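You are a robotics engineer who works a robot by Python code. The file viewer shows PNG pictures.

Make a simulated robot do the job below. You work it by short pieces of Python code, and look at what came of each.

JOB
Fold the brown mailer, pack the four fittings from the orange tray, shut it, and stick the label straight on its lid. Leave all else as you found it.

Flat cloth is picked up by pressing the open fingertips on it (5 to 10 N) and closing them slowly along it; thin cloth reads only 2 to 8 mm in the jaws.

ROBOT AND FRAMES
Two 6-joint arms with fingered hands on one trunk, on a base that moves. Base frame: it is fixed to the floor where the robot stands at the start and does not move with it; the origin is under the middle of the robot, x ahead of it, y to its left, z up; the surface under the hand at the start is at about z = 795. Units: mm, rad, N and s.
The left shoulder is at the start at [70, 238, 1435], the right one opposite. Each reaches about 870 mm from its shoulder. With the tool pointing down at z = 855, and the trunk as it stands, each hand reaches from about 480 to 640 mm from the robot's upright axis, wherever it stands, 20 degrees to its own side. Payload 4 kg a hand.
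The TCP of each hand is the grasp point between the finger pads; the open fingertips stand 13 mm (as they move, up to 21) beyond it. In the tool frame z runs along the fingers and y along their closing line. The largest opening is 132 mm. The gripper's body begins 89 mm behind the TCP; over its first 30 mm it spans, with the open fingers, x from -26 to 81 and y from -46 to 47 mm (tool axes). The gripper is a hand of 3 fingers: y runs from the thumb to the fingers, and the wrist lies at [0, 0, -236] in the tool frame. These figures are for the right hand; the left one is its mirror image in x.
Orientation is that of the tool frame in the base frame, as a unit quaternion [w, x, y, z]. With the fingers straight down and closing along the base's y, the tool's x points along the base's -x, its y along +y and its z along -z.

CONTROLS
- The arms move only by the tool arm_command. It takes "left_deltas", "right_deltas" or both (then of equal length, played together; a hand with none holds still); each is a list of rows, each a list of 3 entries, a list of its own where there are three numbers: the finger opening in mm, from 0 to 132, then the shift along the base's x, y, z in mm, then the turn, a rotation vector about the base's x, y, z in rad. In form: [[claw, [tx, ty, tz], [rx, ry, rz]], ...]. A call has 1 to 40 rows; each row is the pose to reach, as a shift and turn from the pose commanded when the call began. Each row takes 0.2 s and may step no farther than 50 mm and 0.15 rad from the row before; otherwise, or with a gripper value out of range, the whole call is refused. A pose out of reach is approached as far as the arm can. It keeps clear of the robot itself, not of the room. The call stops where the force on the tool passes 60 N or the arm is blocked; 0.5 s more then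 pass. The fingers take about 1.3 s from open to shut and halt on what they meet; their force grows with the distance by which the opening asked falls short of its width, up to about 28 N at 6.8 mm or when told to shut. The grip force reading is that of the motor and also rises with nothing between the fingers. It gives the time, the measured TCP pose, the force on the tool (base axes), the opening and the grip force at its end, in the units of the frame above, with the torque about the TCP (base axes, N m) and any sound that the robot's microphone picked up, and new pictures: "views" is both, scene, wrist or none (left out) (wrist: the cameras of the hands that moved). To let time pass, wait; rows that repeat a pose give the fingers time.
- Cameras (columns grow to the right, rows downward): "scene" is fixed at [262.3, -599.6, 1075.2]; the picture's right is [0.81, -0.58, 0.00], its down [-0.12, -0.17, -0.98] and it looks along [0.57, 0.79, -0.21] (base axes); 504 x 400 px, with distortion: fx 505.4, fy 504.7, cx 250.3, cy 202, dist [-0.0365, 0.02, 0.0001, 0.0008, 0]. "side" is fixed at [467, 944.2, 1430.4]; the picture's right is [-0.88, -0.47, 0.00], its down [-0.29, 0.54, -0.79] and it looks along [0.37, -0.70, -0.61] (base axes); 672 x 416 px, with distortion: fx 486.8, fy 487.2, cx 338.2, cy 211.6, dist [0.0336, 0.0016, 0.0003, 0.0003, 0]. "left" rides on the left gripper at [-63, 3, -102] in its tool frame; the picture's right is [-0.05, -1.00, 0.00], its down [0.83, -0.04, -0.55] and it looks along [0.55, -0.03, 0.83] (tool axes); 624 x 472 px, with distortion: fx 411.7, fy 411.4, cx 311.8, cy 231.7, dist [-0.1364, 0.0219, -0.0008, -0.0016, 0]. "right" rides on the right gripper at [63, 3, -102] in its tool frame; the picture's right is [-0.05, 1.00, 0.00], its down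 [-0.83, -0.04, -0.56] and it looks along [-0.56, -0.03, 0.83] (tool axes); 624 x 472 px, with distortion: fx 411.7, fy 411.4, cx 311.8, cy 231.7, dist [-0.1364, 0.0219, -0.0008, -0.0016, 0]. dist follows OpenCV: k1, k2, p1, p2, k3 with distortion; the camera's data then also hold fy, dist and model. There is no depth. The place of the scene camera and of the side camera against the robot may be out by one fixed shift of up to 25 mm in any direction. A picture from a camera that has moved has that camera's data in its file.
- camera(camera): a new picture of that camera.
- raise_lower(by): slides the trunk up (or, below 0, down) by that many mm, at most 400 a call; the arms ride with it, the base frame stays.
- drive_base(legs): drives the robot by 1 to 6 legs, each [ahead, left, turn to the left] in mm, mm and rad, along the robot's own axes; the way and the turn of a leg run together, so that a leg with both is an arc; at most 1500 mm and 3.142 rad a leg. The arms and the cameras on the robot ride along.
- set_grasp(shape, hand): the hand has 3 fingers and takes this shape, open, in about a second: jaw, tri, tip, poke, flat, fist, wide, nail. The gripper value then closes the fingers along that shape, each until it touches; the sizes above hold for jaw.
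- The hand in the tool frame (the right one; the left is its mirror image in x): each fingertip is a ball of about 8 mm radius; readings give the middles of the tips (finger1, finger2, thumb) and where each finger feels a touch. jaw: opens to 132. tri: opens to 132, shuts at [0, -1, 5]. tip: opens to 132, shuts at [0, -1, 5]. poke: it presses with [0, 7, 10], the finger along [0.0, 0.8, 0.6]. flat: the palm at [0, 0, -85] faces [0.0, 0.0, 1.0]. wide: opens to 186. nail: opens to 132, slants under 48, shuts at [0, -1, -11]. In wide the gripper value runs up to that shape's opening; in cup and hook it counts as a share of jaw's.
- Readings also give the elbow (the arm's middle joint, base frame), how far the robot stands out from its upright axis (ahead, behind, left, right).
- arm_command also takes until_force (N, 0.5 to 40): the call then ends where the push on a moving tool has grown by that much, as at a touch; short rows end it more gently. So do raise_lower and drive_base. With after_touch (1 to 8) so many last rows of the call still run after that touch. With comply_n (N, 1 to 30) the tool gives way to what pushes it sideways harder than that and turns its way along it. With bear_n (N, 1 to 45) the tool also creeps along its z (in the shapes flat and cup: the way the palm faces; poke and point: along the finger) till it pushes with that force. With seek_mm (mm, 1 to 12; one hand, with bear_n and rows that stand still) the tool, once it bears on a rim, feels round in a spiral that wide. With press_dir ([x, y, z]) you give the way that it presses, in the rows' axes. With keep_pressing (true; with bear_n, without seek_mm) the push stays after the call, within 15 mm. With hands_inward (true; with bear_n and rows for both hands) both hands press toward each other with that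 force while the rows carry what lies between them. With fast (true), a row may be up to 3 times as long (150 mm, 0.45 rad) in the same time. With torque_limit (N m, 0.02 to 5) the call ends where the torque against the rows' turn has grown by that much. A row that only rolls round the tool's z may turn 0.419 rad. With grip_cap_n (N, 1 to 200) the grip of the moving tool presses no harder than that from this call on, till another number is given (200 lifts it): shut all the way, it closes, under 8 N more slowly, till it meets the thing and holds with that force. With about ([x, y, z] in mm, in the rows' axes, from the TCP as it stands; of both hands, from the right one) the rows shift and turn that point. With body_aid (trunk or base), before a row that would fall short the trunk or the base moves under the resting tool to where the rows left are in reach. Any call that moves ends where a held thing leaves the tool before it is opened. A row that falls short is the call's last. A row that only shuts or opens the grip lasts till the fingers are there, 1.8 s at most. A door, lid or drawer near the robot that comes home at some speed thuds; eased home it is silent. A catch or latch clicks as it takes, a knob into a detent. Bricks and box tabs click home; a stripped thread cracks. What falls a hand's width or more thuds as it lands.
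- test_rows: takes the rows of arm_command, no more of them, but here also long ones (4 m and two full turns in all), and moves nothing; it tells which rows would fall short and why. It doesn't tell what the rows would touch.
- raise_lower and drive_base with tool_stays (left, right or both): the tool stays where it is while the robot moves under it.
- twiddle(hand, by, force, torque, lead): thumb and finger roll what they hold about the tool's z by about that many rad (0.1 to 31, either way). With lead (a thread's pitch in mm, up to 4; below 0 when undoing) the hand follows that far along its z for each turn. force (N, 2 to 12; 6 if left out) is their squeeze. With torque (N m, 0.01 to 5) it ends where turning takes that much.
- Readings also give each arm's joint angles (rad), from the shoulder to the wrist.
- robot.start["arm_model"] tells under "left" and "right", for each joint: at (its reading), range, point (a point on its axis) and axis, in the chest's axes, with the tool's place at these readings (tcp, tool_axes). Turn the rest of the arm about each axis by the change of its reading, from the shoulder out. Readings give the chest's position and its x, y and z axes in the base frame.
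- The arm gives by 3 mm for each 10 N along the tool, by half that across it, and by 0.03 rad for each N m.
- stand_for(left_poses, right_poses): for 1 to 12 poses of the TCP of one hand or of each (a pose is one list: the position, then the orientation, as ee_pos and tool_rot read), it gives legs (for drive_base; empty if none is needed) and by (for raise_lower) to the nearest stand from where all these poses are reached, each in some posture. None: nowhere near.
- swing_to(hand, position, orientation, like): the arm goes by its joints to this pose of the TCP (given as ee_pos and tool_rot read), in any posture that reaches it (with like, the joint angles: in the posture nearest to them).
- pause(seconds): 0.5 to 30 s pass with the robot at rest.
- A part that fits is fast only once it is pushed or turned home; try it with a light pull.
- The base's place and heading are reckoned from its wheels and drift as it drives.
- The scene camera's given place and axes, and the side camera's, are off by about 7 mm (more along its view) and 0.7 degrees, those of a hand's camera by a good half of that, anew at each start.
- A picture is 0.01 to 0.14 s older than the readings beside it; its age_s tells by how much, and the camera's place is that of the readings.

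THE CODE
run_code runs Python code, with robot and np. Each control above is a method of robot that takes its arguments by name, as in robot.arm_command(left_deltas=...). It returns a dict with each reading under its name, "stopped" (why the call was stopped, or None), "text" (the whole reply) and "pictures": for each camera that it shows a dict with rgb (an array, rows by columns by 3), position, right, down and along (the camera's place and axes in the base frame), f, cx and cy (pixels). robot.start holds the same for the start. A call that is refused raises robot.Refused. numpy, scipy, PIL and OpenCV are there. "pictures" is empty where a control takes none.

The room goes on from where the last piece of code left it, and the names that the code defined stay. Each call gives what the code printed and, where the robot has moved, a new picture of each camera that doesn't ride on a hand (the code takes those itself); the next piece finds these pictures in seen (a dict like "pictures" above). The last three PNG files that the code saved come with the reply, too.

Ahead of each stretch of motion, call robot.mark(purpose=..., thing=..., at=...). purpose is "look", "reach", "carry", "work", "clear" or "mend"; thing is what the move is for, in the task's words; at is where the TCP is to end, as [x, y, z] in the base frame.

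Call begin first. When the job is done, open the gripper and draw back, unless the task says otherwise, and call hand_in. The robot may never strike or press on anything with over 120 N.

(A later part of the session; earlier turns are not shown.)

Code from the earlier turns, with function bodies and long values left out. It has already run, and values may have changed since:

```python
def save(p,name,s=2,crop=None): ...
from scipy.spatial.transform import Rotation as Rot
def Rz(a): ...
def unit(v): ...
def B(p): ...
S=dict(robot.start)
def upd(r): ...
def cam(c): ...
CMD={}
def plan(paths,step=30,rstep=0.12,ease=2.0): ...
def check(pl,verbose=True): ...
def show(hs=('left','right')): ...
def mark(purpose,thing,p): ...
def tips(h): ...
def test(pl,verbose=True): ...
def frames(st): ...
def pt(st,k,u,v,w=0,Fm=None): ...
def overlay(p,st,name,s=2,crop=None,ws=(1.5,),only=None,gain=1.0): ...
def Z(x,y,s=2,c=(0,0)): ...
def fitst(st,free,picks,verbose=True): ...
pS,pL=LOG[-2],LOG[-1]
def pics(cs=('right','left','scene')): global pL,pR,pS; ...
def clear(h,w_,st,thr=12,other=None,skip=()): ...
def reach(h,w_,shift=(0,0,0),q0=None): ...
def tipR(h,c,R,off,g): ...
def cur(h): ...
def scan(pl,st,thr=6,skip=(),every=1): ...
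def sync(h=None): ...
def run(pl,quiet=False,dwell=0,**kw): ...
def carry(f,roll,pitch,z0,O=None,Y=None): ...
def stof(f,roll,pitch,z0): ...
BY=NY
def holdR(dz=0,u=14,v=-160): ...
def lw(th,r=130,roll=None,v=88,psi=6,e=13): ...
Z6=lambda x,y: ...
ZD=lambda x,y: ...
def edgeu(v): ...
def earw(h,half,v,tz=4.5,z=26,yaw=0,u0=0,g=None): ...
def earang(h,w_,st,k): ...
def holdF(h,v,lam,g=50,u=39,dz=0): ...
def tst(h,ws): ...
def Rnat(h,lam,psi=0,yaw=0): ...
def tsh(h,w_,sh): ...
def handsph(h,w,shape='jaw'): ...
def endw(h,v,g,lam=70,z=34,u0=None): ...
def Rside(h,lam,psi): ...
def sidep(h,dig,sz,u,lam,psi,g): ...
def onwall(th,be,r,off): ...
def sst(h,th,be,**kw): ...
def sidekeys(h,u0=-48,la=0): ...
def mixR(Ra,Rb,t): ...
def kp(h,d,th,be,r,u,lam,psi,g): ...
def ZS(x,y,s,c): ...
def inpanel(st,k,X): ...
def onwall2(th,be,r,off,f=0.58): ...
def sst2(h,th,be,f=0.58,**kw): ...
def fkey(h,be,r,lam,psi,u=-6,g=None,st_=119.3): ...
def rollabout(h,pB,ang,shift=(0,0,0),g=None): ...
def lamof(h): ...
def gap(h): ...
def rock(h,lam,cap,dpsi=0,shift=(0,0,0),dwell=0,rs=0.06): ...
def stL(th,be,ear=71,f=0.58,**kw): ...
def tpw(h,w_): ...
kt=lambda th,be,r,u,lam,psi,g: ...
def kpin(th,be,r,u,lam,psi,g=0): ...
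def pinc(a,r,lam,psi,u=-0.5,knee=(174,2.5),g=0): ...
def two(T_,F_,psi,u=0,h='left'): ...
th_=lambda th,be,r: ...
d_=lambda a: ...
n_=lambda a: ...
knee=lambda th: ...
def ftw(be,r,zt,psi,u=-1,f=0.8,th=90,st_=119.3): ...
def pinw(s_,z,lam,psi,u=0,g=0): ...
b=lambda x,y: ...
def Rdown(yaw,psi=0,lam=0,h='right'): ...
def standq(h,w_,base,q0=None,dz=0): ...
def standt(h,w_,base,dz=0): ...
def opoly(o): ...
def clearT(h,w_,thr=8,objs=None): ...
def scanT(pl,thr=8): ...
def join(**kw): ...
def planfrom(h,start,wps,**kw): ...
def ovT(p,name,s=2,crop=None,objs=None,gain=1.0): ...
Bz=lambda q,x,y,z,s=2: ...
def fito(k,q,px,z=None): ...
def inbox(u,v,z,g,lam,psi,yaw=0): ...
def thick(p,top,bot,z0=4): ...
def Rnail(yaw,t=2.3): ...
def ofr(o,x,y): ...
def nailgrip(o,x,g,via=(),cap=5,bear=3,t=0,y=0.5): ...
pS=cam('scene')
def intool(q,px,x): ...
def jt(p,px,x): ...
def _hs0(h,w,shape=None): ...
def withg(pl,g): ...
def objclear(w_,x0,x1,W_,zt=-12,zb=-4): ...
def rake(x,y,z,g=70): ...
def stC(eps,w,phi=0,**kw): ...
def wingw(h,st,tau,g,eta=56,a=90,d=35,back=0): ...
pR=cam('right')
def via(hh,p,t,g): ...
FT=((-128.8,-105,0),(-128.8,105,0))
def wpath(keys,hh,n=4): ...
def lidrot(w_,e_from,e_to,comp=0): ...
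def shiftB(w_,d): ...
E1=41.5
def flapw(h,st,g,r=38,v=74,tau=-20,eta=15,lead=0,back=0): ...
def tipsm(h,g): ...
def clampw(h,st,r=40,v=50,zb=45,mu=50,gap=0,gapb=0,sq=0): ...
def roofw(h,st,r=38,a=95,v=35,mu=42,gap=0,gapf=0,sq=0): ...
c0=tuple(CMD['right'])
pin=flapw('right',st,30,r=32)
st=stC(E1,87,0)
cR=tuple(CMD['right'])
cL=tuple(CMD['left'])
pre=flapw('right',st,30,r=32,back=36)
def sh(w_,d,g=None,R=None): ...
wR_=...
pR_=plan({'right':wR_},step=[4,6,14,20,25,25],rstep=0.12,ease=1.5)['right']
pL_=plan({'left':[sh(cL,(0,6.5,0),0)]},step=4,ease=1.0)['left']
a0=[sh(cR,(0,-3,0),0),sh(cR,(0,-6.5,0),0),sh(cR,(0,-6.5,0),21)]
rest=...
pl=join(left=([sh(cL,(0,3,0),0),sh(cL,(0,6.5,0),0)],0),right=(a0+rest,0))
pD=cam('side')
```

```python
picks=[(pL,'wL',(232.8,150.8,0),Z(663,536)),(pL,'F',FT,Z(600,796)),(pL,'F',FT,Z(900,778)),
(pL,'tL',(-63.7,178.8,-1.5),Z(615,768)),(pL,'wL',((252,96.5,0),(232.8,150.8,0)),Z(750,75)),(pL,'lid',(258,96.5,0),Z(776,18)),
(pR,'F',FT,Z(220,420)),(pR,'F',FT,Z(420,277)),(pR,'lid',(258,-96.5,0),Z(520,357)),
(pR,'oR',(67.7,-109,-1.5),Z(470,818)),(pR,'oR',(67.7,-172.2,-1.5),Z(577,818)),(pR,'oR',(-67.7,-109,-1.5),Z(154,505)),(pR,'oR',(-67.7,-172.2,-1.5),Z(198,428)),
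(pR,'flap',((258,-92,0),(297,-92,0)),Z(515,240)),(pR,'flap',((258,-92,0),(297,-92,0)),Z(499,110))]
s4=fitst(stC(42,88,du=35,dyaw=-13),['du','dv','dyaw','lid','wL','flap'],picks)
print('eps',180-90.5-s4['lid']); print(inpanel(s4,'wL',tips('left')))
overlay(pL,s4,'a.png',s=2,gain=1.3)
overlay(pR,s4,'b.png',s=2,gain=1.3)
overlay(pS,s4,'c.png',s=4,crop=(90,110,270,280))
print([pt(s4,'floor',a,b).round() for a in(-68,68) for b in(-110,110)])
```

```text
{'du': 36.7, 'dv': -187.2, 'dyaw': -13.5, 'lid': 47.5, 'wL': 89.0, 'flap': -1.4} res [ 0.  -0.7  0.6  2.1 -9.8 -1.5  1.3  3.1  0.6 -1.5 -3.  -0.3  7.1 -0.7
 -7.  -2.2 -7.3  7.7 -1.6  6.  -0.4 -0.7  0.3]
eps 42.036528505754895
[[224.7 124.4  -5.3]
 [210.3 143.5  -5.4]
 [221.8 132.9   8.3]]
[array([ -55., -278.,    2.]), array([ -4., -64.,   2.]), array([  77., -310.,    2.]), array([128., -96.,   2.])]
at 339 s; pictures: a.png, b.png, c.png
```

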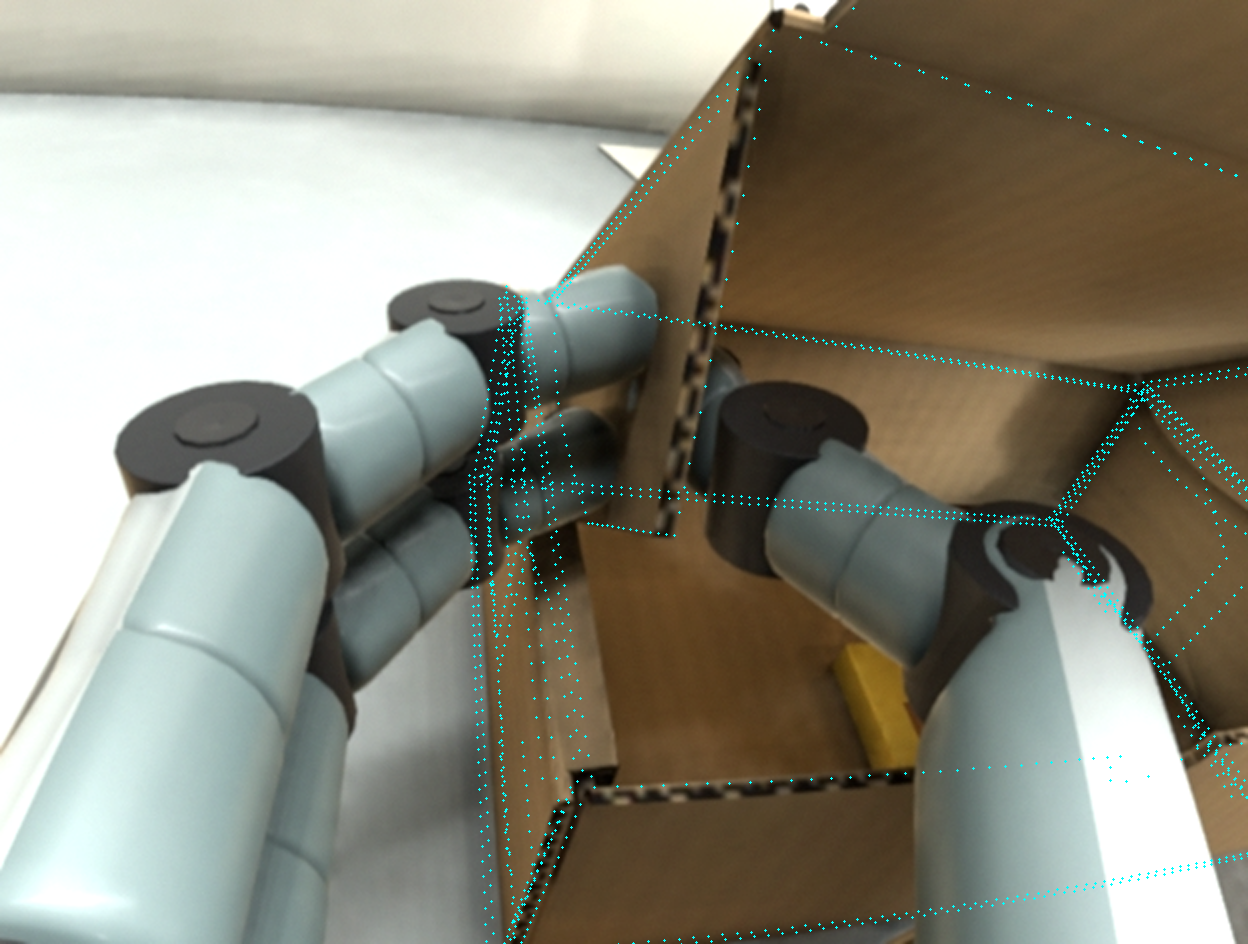

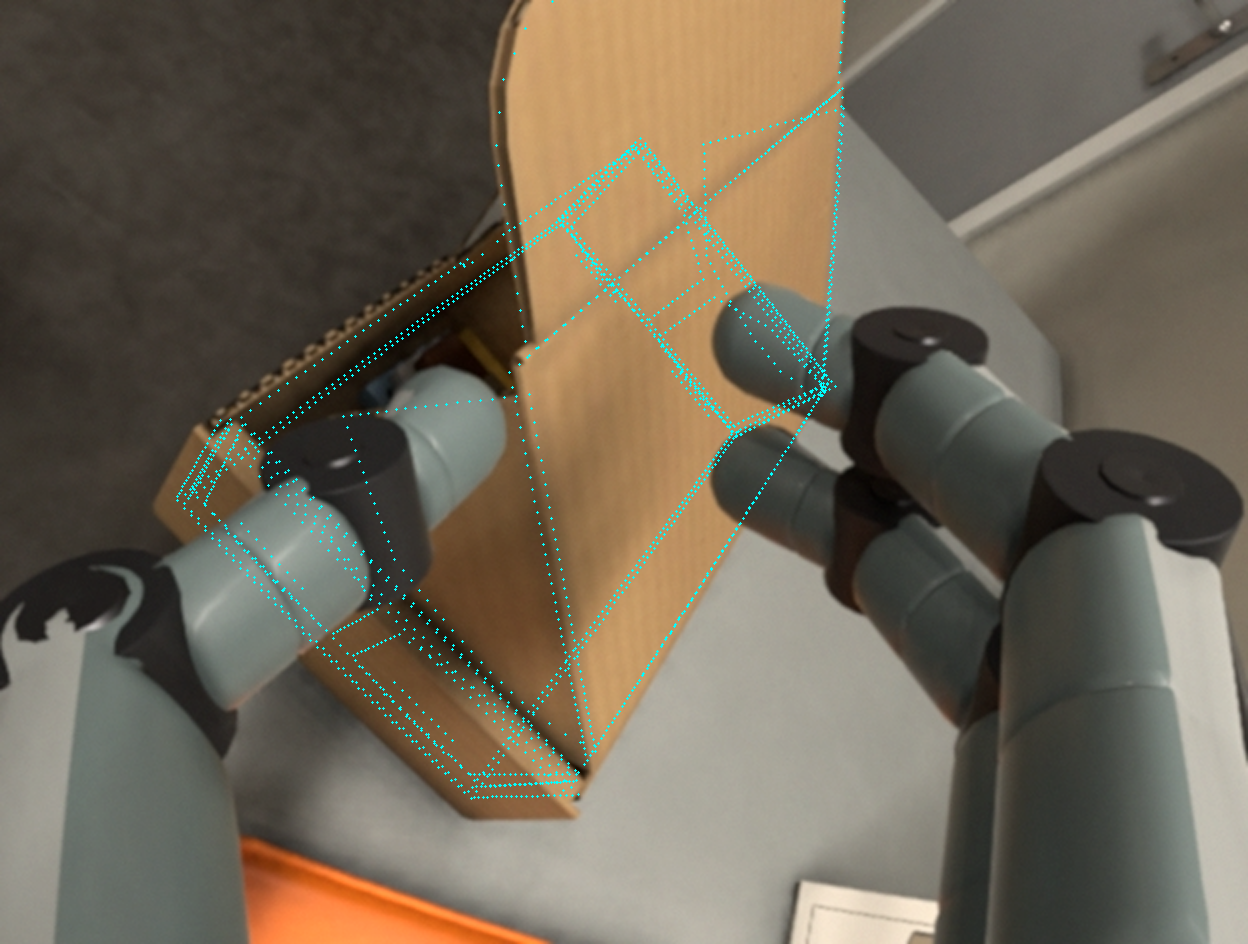

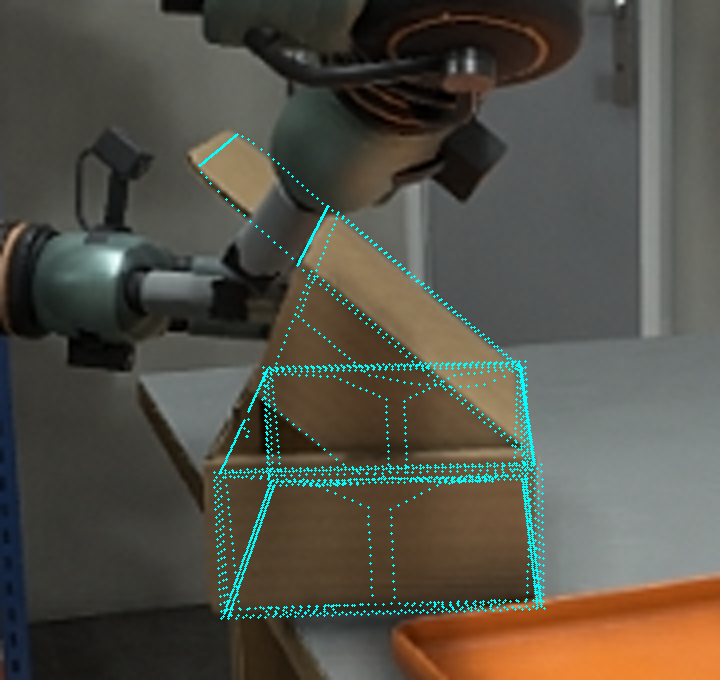

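```python
save(pS,'a.png',s=7,crop=(125,135,255,280))
save(pD,'b.png',s=6,crop=(330,150,510,290))
s5=fitst(s4,['du','dv','dyaw','lid','wL','flap','roll','pitch','dz'],picks)
print([pt(s5,'floor',a,b).round() for a in(-68,68) for b in(-110,110)])
```

```text
{'du': 36.3, 'dv': -192.5, 'dyaw': -13.9, 'lid': 47.2, 'wL': 87.2, 'flap': 3.7, 'roll': -1.8, 'pitch': -0.5, 'dz': 2.0} res [-0.  -0.4  0.4  0.8 -1.3 -1.6  2.2  2.6  4.9  0.9 -2.5  5.2 -0.1 -1.9
  0.2 -0.4 -2.3  2.6  0.9  2.7 -1.6 -4.1  0.5]
[array([ -56., -283.,    6.]), array([ -3., -69.,  -1.]), array([  76., -316.,    8.]), array([ 129., -102.,    1.])]
at 339 s; pictures: a.png, b.png
```

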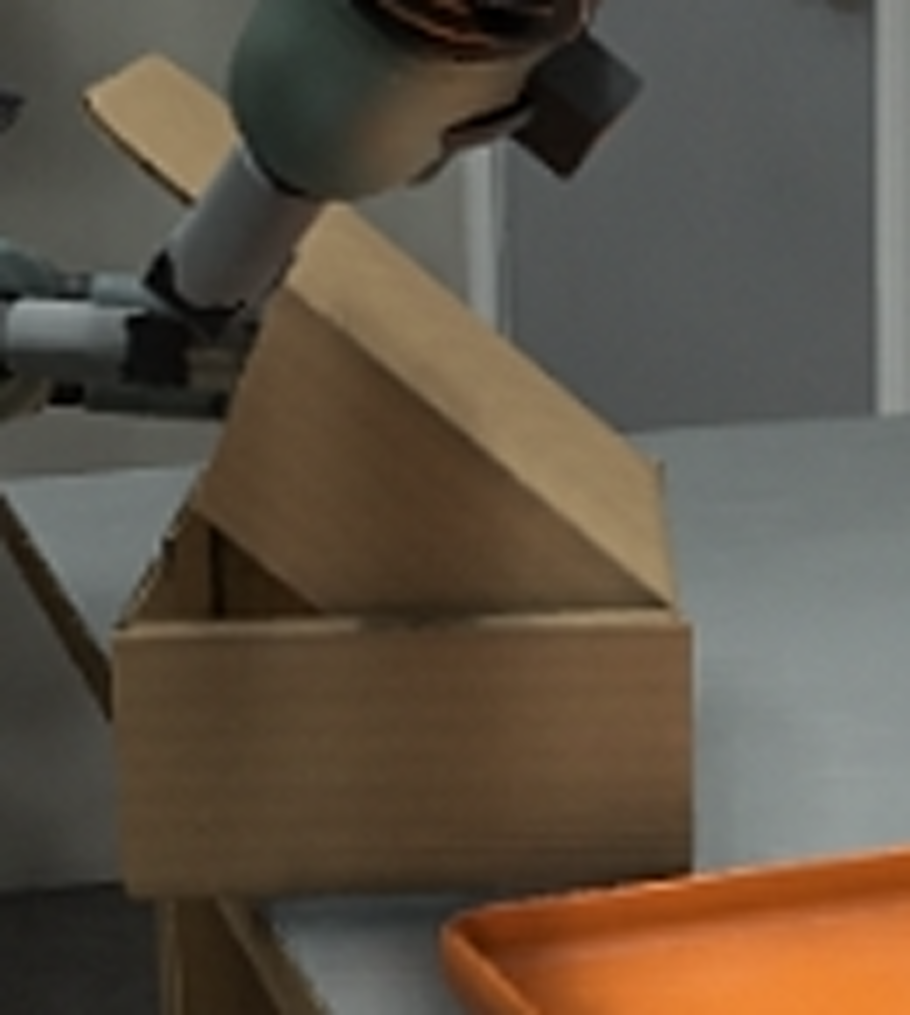

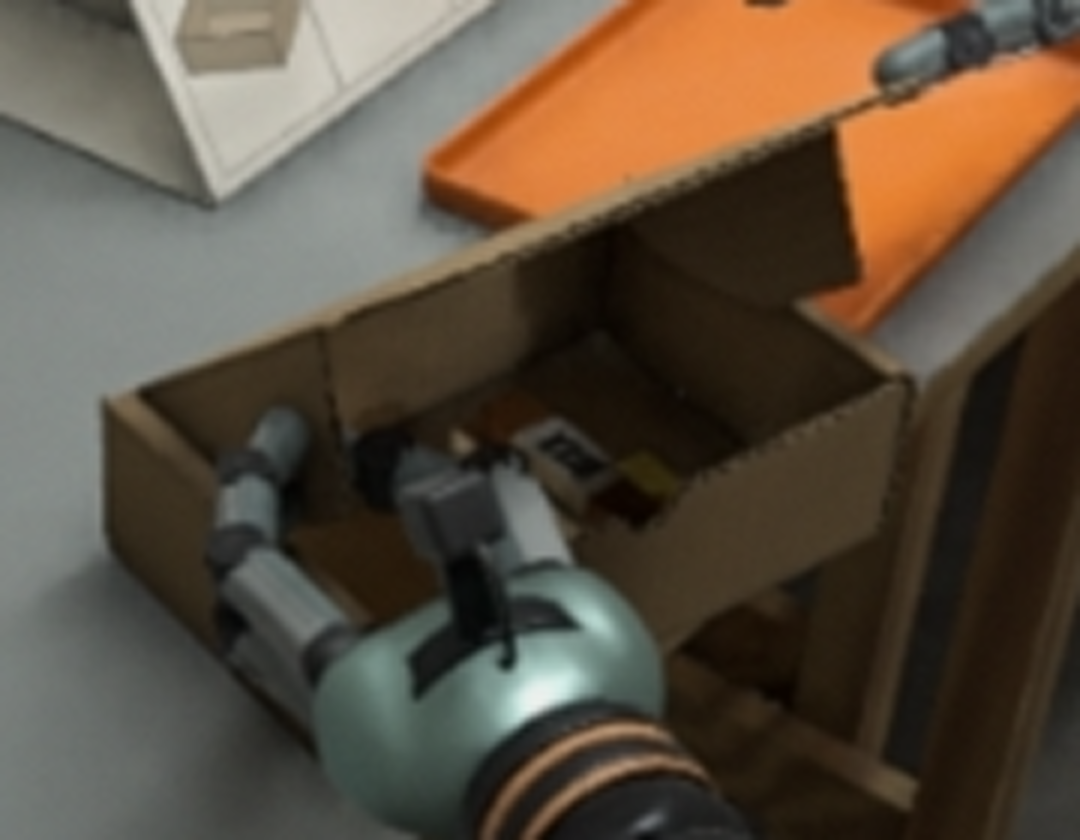

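```python
mark('mend','brown mailer',B(CMD['left'][0]))
r=upd(robot.arm_command(left_deltas=[[0,[0,0,0],[0,0,0]]]*2,grip_cap_n=7)); print(r['stopped'],r.get('left_touch')); sync('left'); show()
pics(); pD=cam('side')
overlay(pL,s4,'a.png',s=2,gain=1.3)
overlay(pR,s4,'b.png',s=2,gain=1.3)
overlay(pS,s4,'c.png',s=4,crop=(90,110,270,280))
for yaw in (0,-7,-14):
  for eta,tau in ((15,-8),(5,-8),(0,0)):
    out=[]; q=None
    for phi,lead in ((0,0),(30,15),(60,15),(70,15),(76,15)):
        st=stC(E1,87,phi,dyaw=yaw,du=58.5+yaw*1.6); w_=flapw('right',st,2,r=33,tau=tau,eta=eta,lead=lead)
        q_,e,m=reach('right',w_,q0=q); q=q_; out.append((phi,q_[3],q_[6],e,clear('right',w_,st,8).get('wR')))
    print(yaw,eta,tau,out)
```

```text
None [[-9.6, -2.8, 5.0], [13.5, 0.8, 6.3], [-1.1, -4.9, 2.6]]
left B [ 30.9 -83.6  96.6] cmd [ 31.2 -83.6  96.3] z [ 0.91 -0.4  -0.08] F [-1.1 -0.2  2.2] w 0.3 gf 7.8
right B [  -5.5 -294.9  177. ] cmd [  -5.5 -294.7  177. ] z [-0.05  0.9  -0.43] F [-0.3 -0.4 -0.7] w 29.7 gf 0.1
0 15 -8 [(0, 0.85, -0.99, 0, None), (30, 0.92, -1.86, 0, None), (60, 0.53, -2.66, 0, None), (70, 0.21, -3.0, 4, (5, 'th_1')), (76, 0.39, -3.0, 13, (1, 'th_1'))]
0 5 -8 [(0, 0.19, -1.36, 4, None), (30, 0.57, -2.0, 0, None), (60, 0.19, -2.77, 0, None), (70, 0.19, -2.96, 6, (4, 'th_1')), (76, 0.31, -3.0, 10, (0, 'th_1'))]
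0 0 0 [(0, 0.19, -1.41, 16, None), (30, 0.19, -2.22, 17, None), (60, 0.19, -2.76, 25, (3, 'th_1')), (70, 0.19, -2.94, 29, (-2, 'th_1')), (76, 0.26, -3.0, 31, (-5, 'th_1'))]
-7 15 -8 [(0, 1.16, -0.85, 0, None), (30, 1.19, -1.76, 0, None), (60, 0.93, -2.54, 0, None), (70, 0.77, -2.81, 0, (5, 'th_1')), (76, 0.65, -2.98, 0, (1, 'th_1'))]
-7 5 -8 [(0, 0.84, -1.06, 0, None), (30, 0.99, -1.83, 0, None), (60, 0.86, -2.48, 0, None), (70, 0.78, -2.72, 0, (4, 'th_1')), (76, 0.71, -2.87, 0, (0, 'th_1'))]
-7 0 0 [(0, 0.61, -1.24, 0, None), (30, 0.58, -2.07, 0, None), (60, 0.19, -2.81, 1, (3, 'th_1')), (70, 0.19, -2.99, 4, (-2, 'th_1')), (76, 0.36, -3.0, 8, (-5, 'th_1'))]
-14 15 -8 [(0, 1.39, -0.74, 0, None), (30, 1.39, -1.71, 0, None), (60, 1.16, -2.51, 0, None), (70, 1.04, -2.77, 0, (5, 'th_1')), (76, 0.95, -2.93, 0, (1, 'th_1'))]
-14 5 -8 [(0, 1.14, -0.93, 0, None), (30, 1.24, -1.75, 0, None), (60, 1.13, -2.41, 0, None), (70, 1.07, -2.64, 0, (4, 'th_1')), (76, 1.02, -2.78, 0, (0, 'th_1'))]
-14 0 0 [(0, 0.99, -1.11, 0, None), (30, 0.96, -1.94, 0, None), (60, 0.84, -2.54, 0, (3, 'th_1')), (70, 0.78, -2.75, 0, (-2, 'th_1')), (76, 0.74, -2.88, 0, (-5, 'th_1'))]
at 339 s; pictures: scene, side, a.png, b.png, c.png
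```

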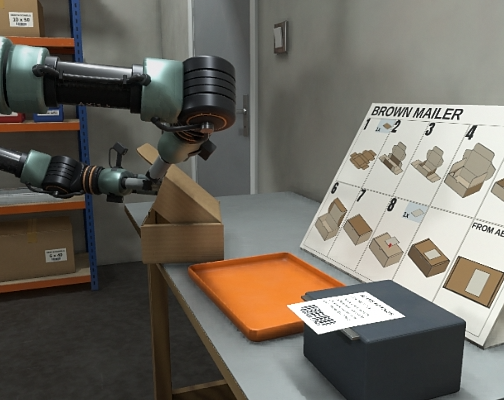

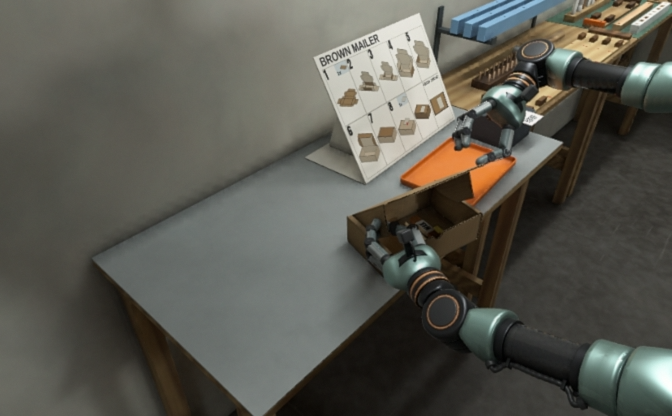

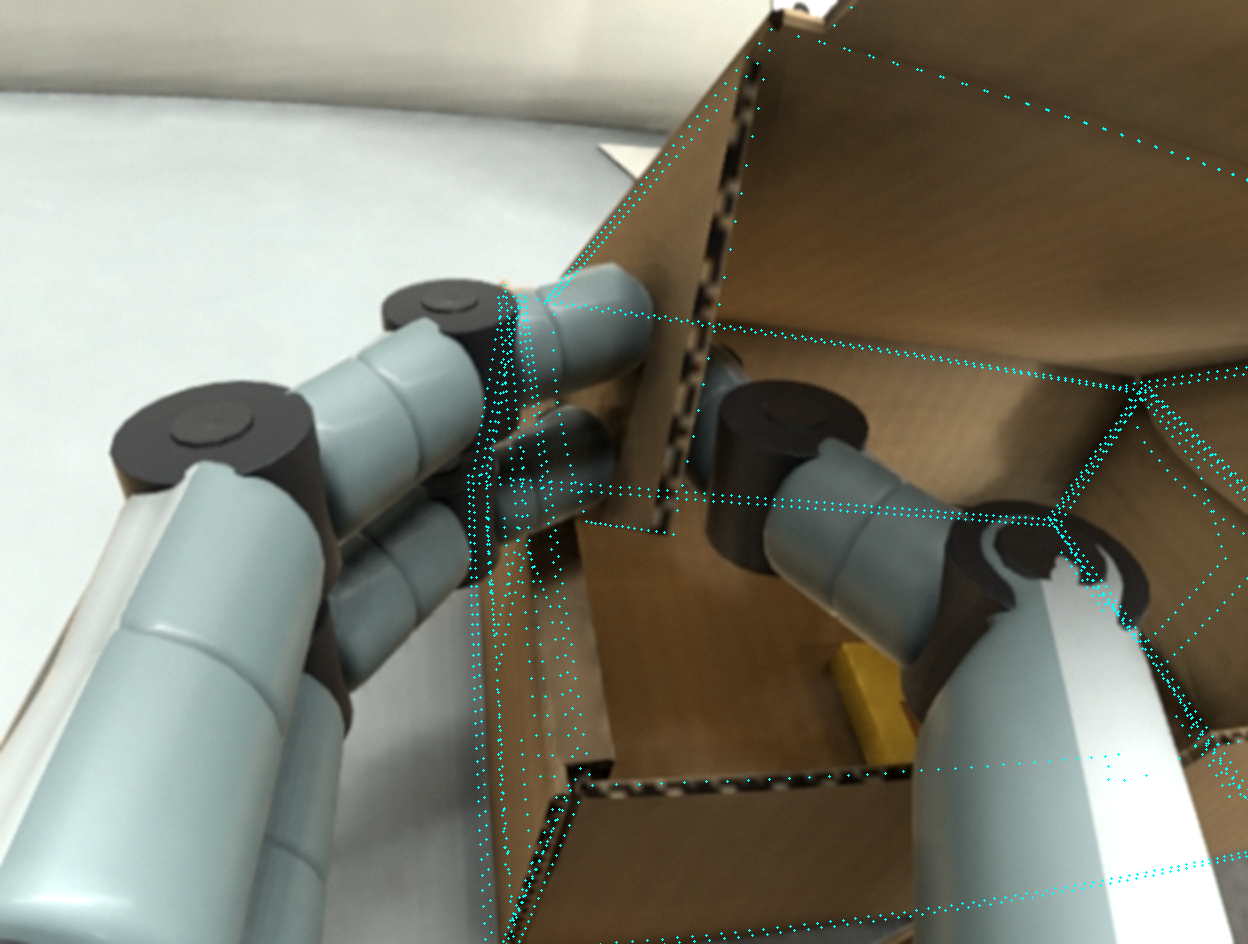

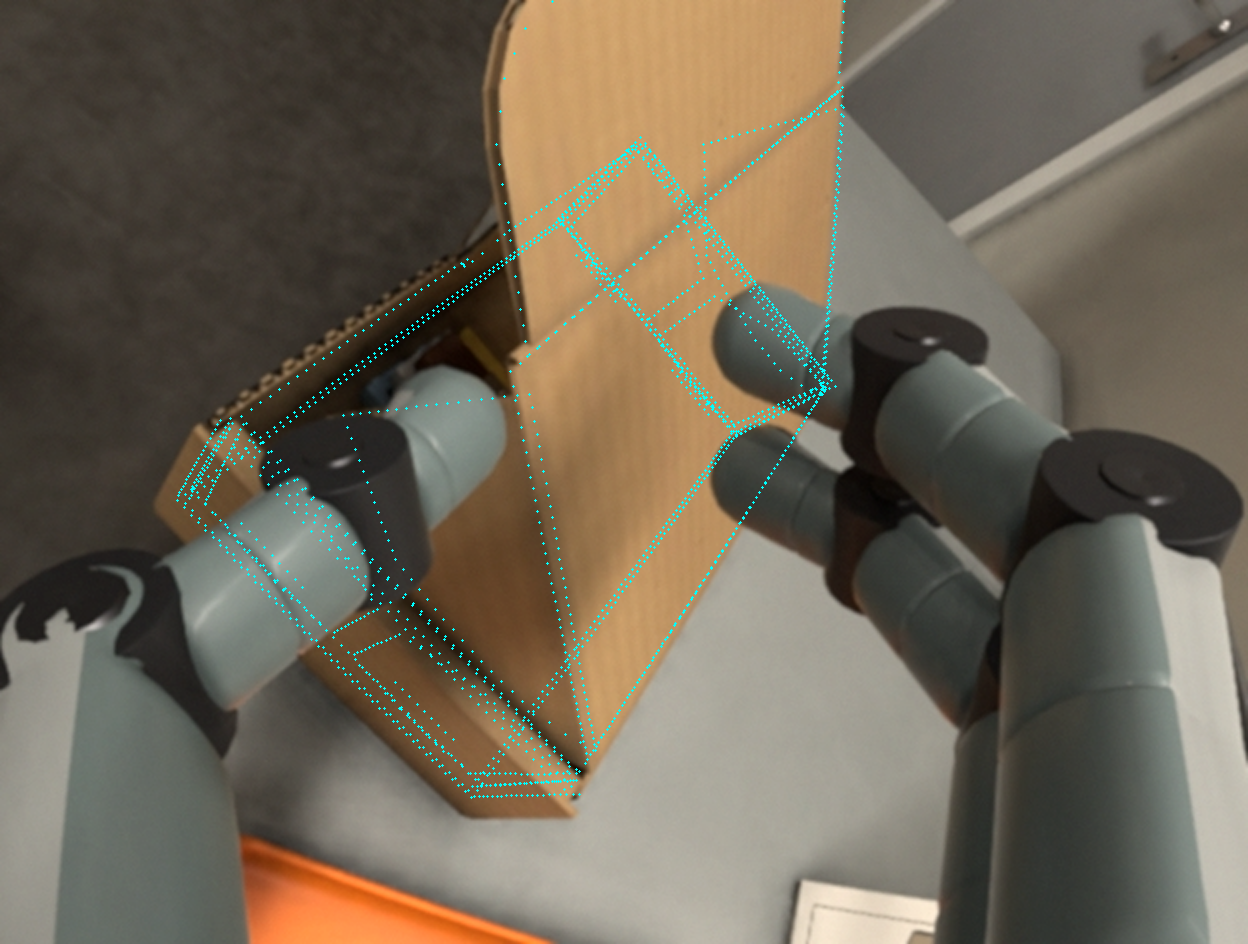

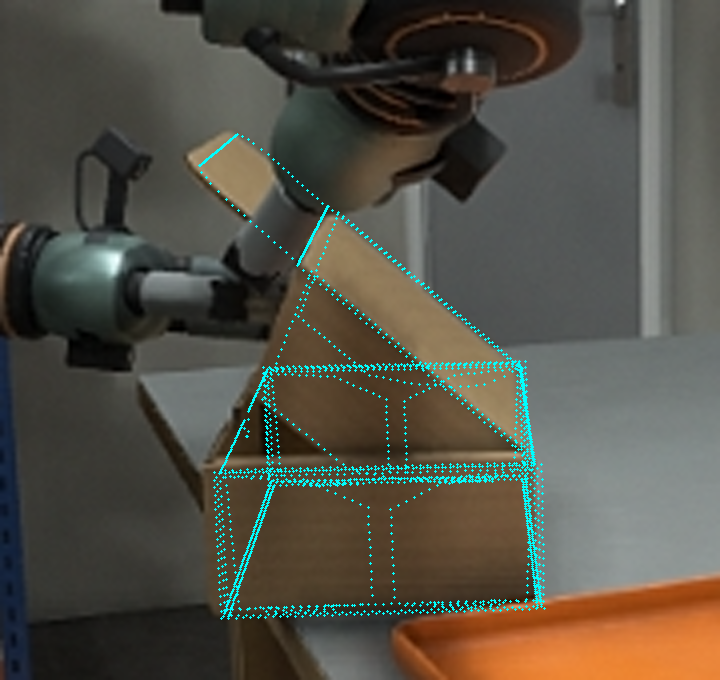

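```python
save(pS,'a.png',s=7,crop=(125,135,255,280))
overlay(pD,s5,'b.png',s=6,crop=(330,150,510,290),gain=1.4,only=['floor','F','oL','oR','flap','wR'],ws=(-1.5,))
overlay(pS,s5,'c.png',s=7,crop=(125,135,255,280),gain=1.2,only=['floor','F','oL','oR','flap','wR','lid'],ws=(-1.5,))
```

```text
at 339 s; pictures: a.png, b.png, c.png
```

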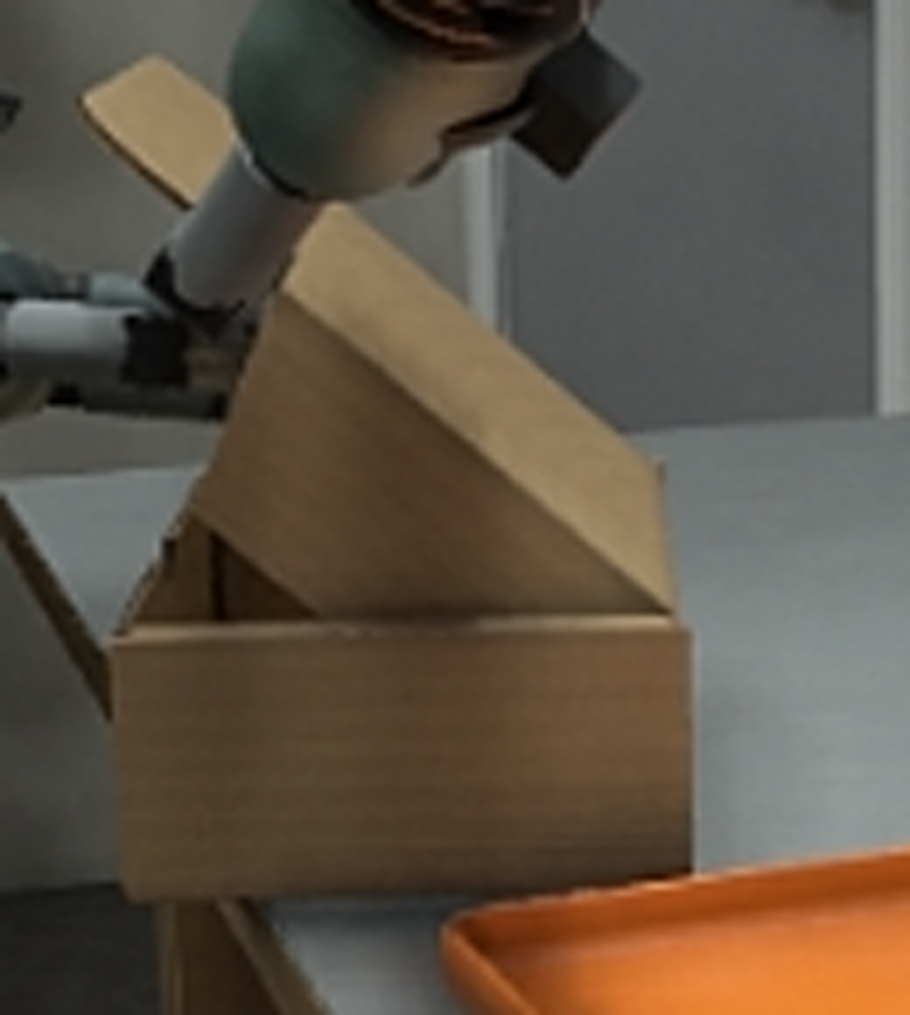

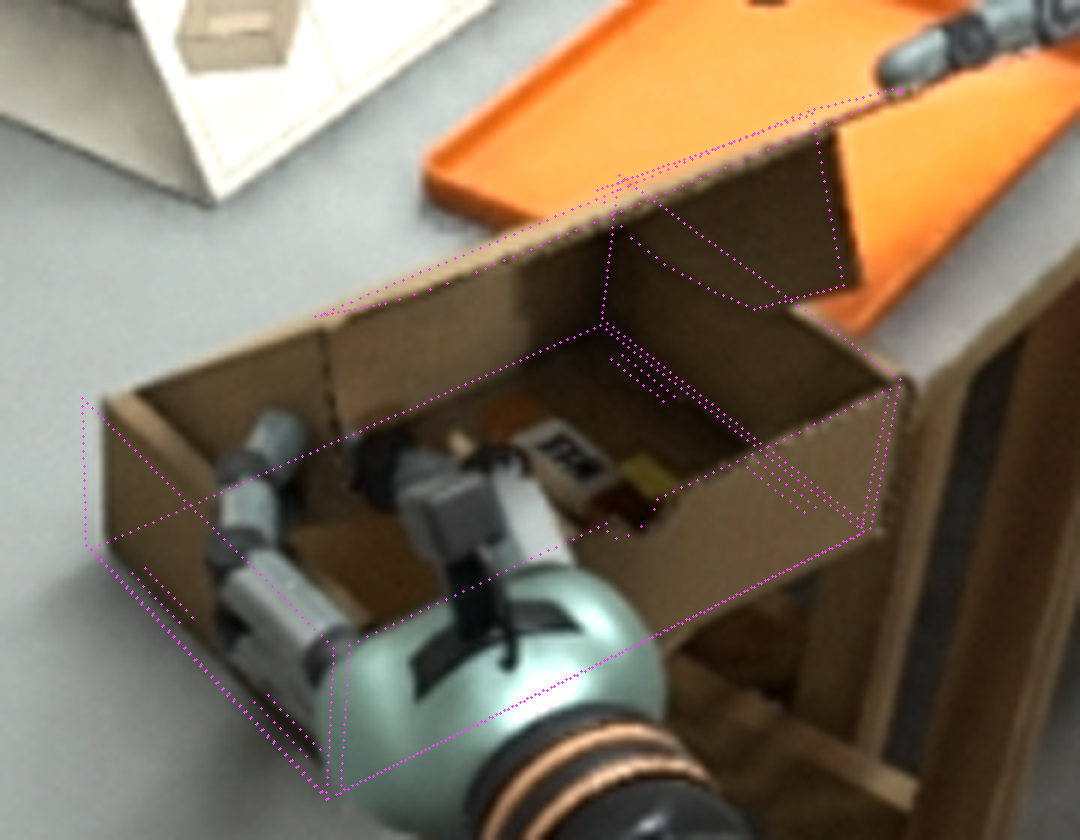

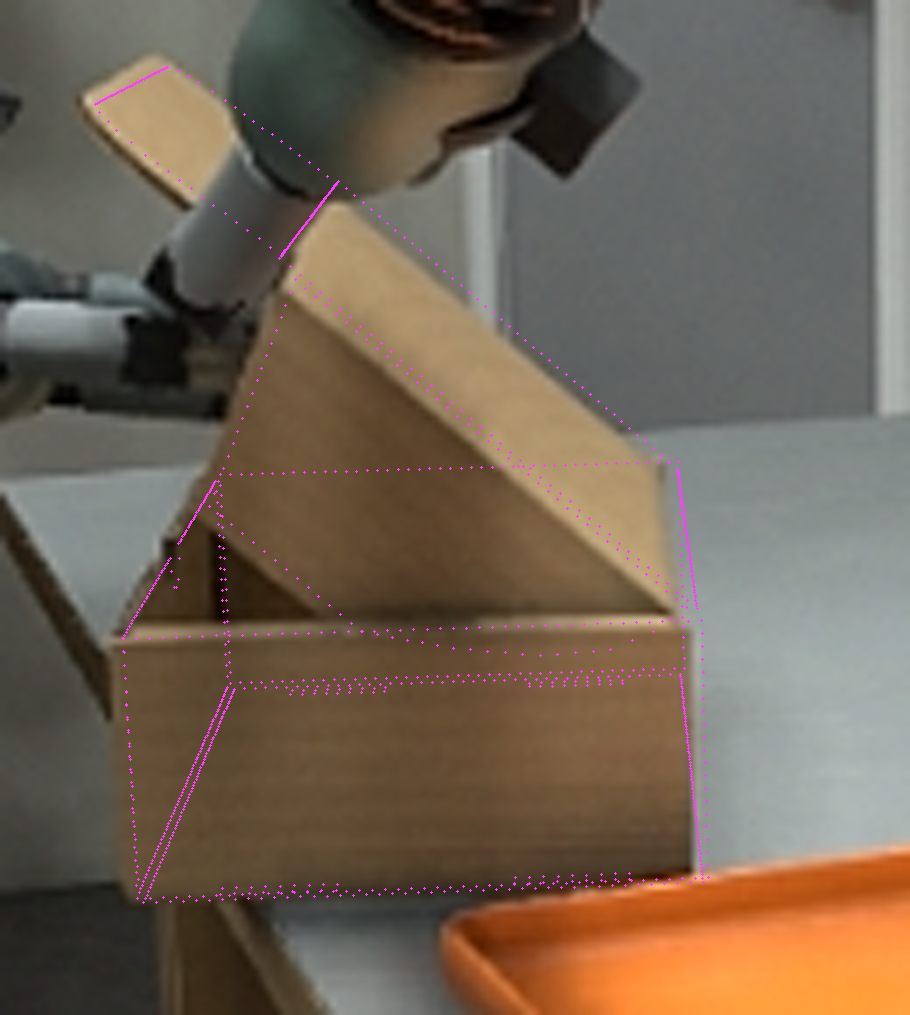

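```python
for hh in('left','right'): print(hh,(Rz(BY).T@S[hh+'_moment']).round(3),(Rz(BY).T@S[hh+'_contact_force']).round(2))
picks=[(pL,'wL',(232.8,150.8,0),Z(660,533)),(pL,'F',FT,Z(600,790)),(pL,'F',FT,Z(900,774)),
(pL,'tL',(-63.7,178.8,-1.5),Z(612,762)),(pL,'wL',((252,96.5,0),(232.8,150.8,0)),Z(750,75)),(pL,'lid',(258,96.5,0),Z(776,17)),
(pR,'F',FT,Z(220,420)),(pR,'F',FT,Z(420,277)),(pR,'lid',(258,-96.5,0),Z(514,355)),
(pR,'oR',(67.7,-109,-1.5),Z(470,817)),(pR,'oR',(67.7,-172.2,-1.5),Z(576,817)),(pR,'oR',(-67.7,-109,-1.5),Z(154,505)),(pR,'oR',(-67.7,-172.2,-1.5),Z(198,428)),
(pR,'flap',((258,-92,0),(297,-92,0)),Z(507,240)),(pR,'flap',((258,-92,0),(297,-92,0)),Z(491,110))]
s5=fitst(s5,['du','dv','dyaw','lid','wL','flap','roll','pitch','dz'],picks)
print([pt(s5,'floor',a,b).round() for a in(-68,68) for b in(-110,110)])
pin=flapw('right',s5,26,r=32,tau=-10,eta=12); pre=flapw('right',s5,30,r=32,tau=-10,eta=12,back=34)
print(B(pin[0]),B(pre[0]),B(CMD['right'][0]))
pl=plan({'right':[sh(pre,(6,-3,2)),flapw('right',s5,28,r=32,tau=-10,eta=12,back=20),pin]},step=12,rstep=0.08)
check(pl)
for i,w_ in enumerate(pl['right']): print(i,B(w_[0]).round(1),round(w_[2]),clear('right',w_,s5,10,cur('left')))
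```

```text
left [ 0.08 -0.06  0.03] [-1.08 -0.22  2.2 ]
right [-0.007 -0.012  0.01 ] [-0.3 -0.4 -0.7]
{'du': 36.8, 'dv': -192.4, 'dyaw': -14.1, 'lid': 47.3, 'wL': 87.2, 'flap': 3.9, 'roll': -1.6, 'pitch': -0.8, 'dz': 2.0} res [-0.  -0.4  0.4  0.9 -1.5 -1.5  2.4  3.   5.2  1.1 -2.6  5.5  0.  -1.7
  0.4 -0.3 -2.1  3.3  0.6  2.7 -2.  -4.8  0.5]
[array([ -56., -283.,    6.]), array([ -2., -69.,  -0.]), array([  76., -316.,    7.]), array([ 129., -102.,    1.])]
[ -36.79005935 -249.68476669  174.82591604] [ -50.28962182 -280.44987424  180.04798181] [  -5.47182484 -294.6762917   177.        ]
right rows 10 min margin 0.35 at 0, err 0.0, max dq 0.14 q [ 0.22  0.08  0.    1.36  1.34 -1.3  -0.81]
0 [  -8.9 -295.6  177.7] 30 {}
1 [ -18.3 -297.1  179.5] 30 {}
2 [ -28.7 -296.5  181. ] 30 {}
3 [ -36.5 -293.5  181.8] 30 {}
4 [ -41.8 -288.5  182. ] 30 {}
5 [ -44.6 -282.1  181.9] 30 {}
6 [ -45.  -270.5  178.6] 28 {}
7 [ -42.6 -259.9  176.3] 27 {}
8 [ -38.5 -252.2  175.1] 26 {}
9 [ -36.8 -249.7  174.8] 26 {}
at 339 s; pictures: none, as the robot has not moved
```

```python
TAU,ETA=-9,12
pin=flapw('right',s5,24,r=32,tau=TAU,eta=ETA); pre=flapw('right',s5,30,r=32,tau=TAU,eta=ETA,back=34)
pl=plan({'right':[sh(pre,(8,-3,1)),flapw('right',s5,28,r=32,tau=TAU,eta=ETA,back=20),pin]},step=13,rstep=0.09)
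mark('reach','brown mailer: tuck flap',B(pin[0]))
r=run(pl)
pics()
print(inpanel(s5,'flap',tips('right')))
overlay(pR,s5,'b.png',s=2,gain=1.2,only=['flap','lid','wR'])
```

```text
stopped: None {'left_touch': [[-10.7, -2.6, 5.2], [12.5, 1.0, 6.3], [-1.0, -4.9, 3.2]]}
t 341.8
right B [ -37.2 -248.9  175.4] cmd [ -36.8 -249.7  174.8] z [ 0.3   0.91 -0.27] F [ 0.2  0.7 -0.4] w 26.4 gf 0.2
[[302.4 -67.6 -19.9]
 [278.9 -71.9 -21. ]
 [291.1 -77.   20.8]]
at 342 s; pictures: scene, side, b.png
```

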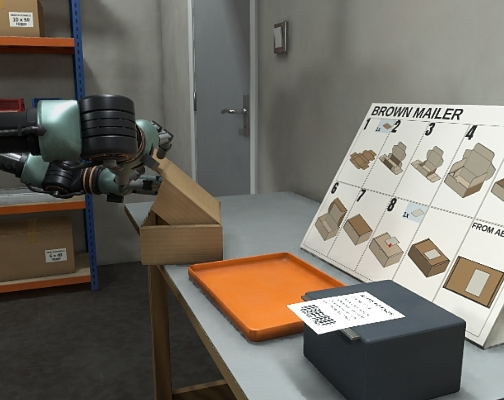

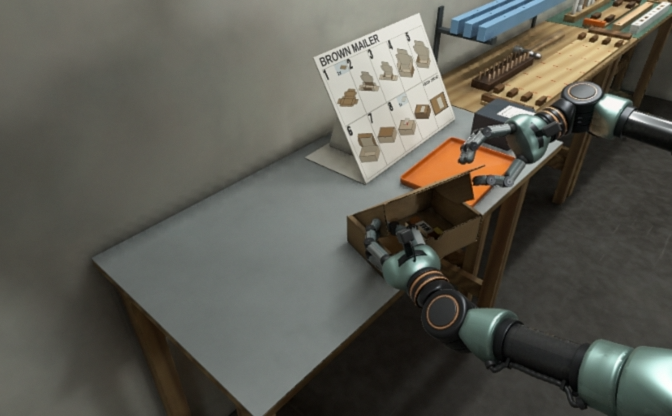

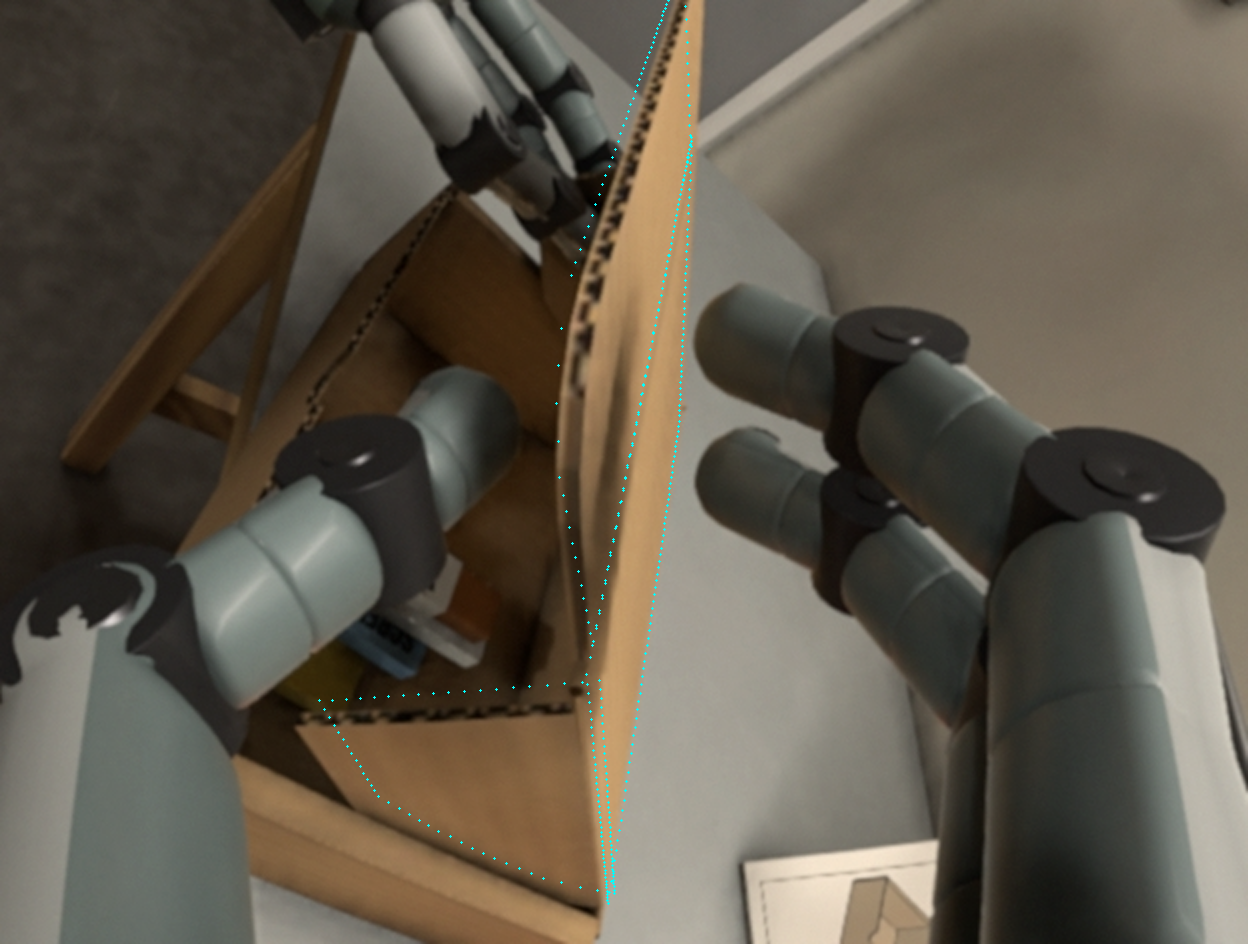

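```python
mark('work','brown mailer: tuck flap',B(pin[0]))
r=upd(robot.arm_command(right_deltas=[[0,[0,0,0],[0,0,0]]],grip_cap_n=22)); CMD['right'][2]=0; sync(); print(r['stopped'],r.get('right_touch')); show()
PW=inpanel(s5,'wL',tips('left'))[2]; P0=tips('left')[2]
def stpiv(yaw,du_,eps=42,phi=0):
    s=stC(eps,87.2,phi,dyaw=yaw,du=0,dv=0); d=P0+[du_,0,0]-pt(s,'wL',*PW); s.update(du=d[0],dv=d[1]); return s,d[2]
sT,dz_=stpiv(-3,6); print(sT['du'],sT['dv'],dz_)
print(inpanel(s5,'flap',tips('right')))
```

```text
None [[12.3, 2.5, 5.7], [-11.2, 0.5, 5.1], [0.4, -2.5, 1.9]]
left B [ 31.3 -83.3  96.6] cmd [ 31.2 -83.1  96.2] z [ 0.91 -0.4  -0.08] F [ 0.2 -1.2  2.8] w 0.2 gf 7.2
right B [ -37.3 -248.8  175. ] cmd [ -37.3 -248.8  175. ] z [ 0.3   0.91 -0.27] F [ 0.7  0.4 -0.1] w 1.7 gf 22.3
60.455016329163854 -186.64656281590865 -0.6611191062371518
[[302.3 -69.3  -6.8]
 [278.5 -74.7  -6.1]
 [290.8 -75.4   8.1]]
at 344 s; pictures: scene, side
```

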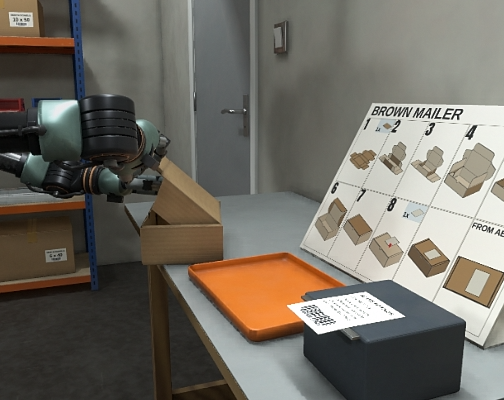

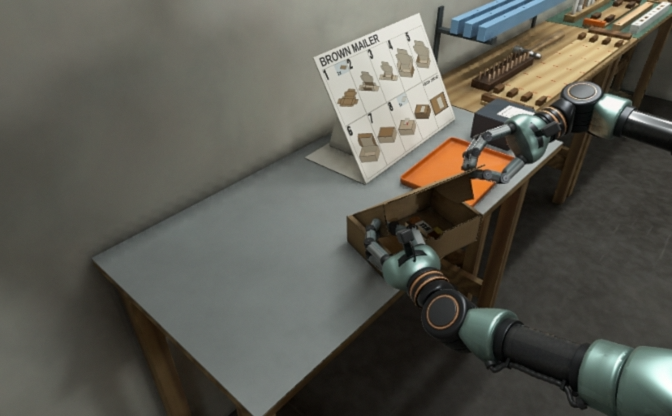

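```python
def mixS(a,b,t):
    ks=set(a)|set(b); return {k:a.get(k,0)*(1-t)+b.get(k,0)*t for k in ks}
RP,VP=32.5,74
sT,_=stpiv(-3,6,eps=41.8,phi=3.9)
cL=tuple(CMD['left']); ts=np.linspace(0,1,6)[1:]
pl=plan({'right':[flapw('right',mixS(s5,sT,t),0,r=RP,v=VP,tau=TAU,eta=ETA) for t in ts],'left':[sh(cL,(6*t,0,0.3*t),0) for t in ts]},step=7,rstep=0.06)
check(pl)
mark('mend','brown mailer: back onto the table',B(pl['right'][-1][0]))
r=run(pl)
for hh in('left','right'): print(hh,(Rz(BY).T@S[hh+'_moment']).round(3))
pics()
overlay(pL,sT,'a.png',s=2,gain=1.3)
overlay(pR,sT,'b.png',s=2,gain=1.3)
overlay(pS,sT,'c.png',s=4,crop=(90,110,270,280))
```

```text
right rows 8 min margin 0.49 at 0, err 0.0, max dq 0.10 q [ 0.54  0.11  0.    0.85  1.42 -1.48 -1.06]
left rows 8 min margin 0.33 at 0, err 0.0, max dq 0.02 q [ 0.09 -0.07  0.    1.1   2.13 -0.48 -0.53]
stopped: None {'left_touch': [[-10.5, -2.6, 8.2], [12.7, 0.0, 7.7], [-1.2, -5.5, 3.3]], 'right_touch': [[12.4, 2.2, 5.3], [-11.4, 0.7, 4.2], [-0.4, -2.0, 2.2]]}
t 345.5
right B [   0.7 -261.1  172.7] cmd [   0.3 -261.8  171. ] z [ 0.11  0.96 -0.25] F [-0.3  2.9  1.9] w 1.2 gf 21.8
left B [ 36.4 -84.9  97.4] cmd [ 37.2 -83.1  96.5] z [ 0.91 -0.4  -0.08] F [-0.7 -4.3  0.9] w 0.2 gf 6.8
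left [0.067 0.02  0.   ]
right [ 0.044 -0.008 -0.01 ]
at 346 s; pictures: scene, side, a.png, b.png, c.png
```

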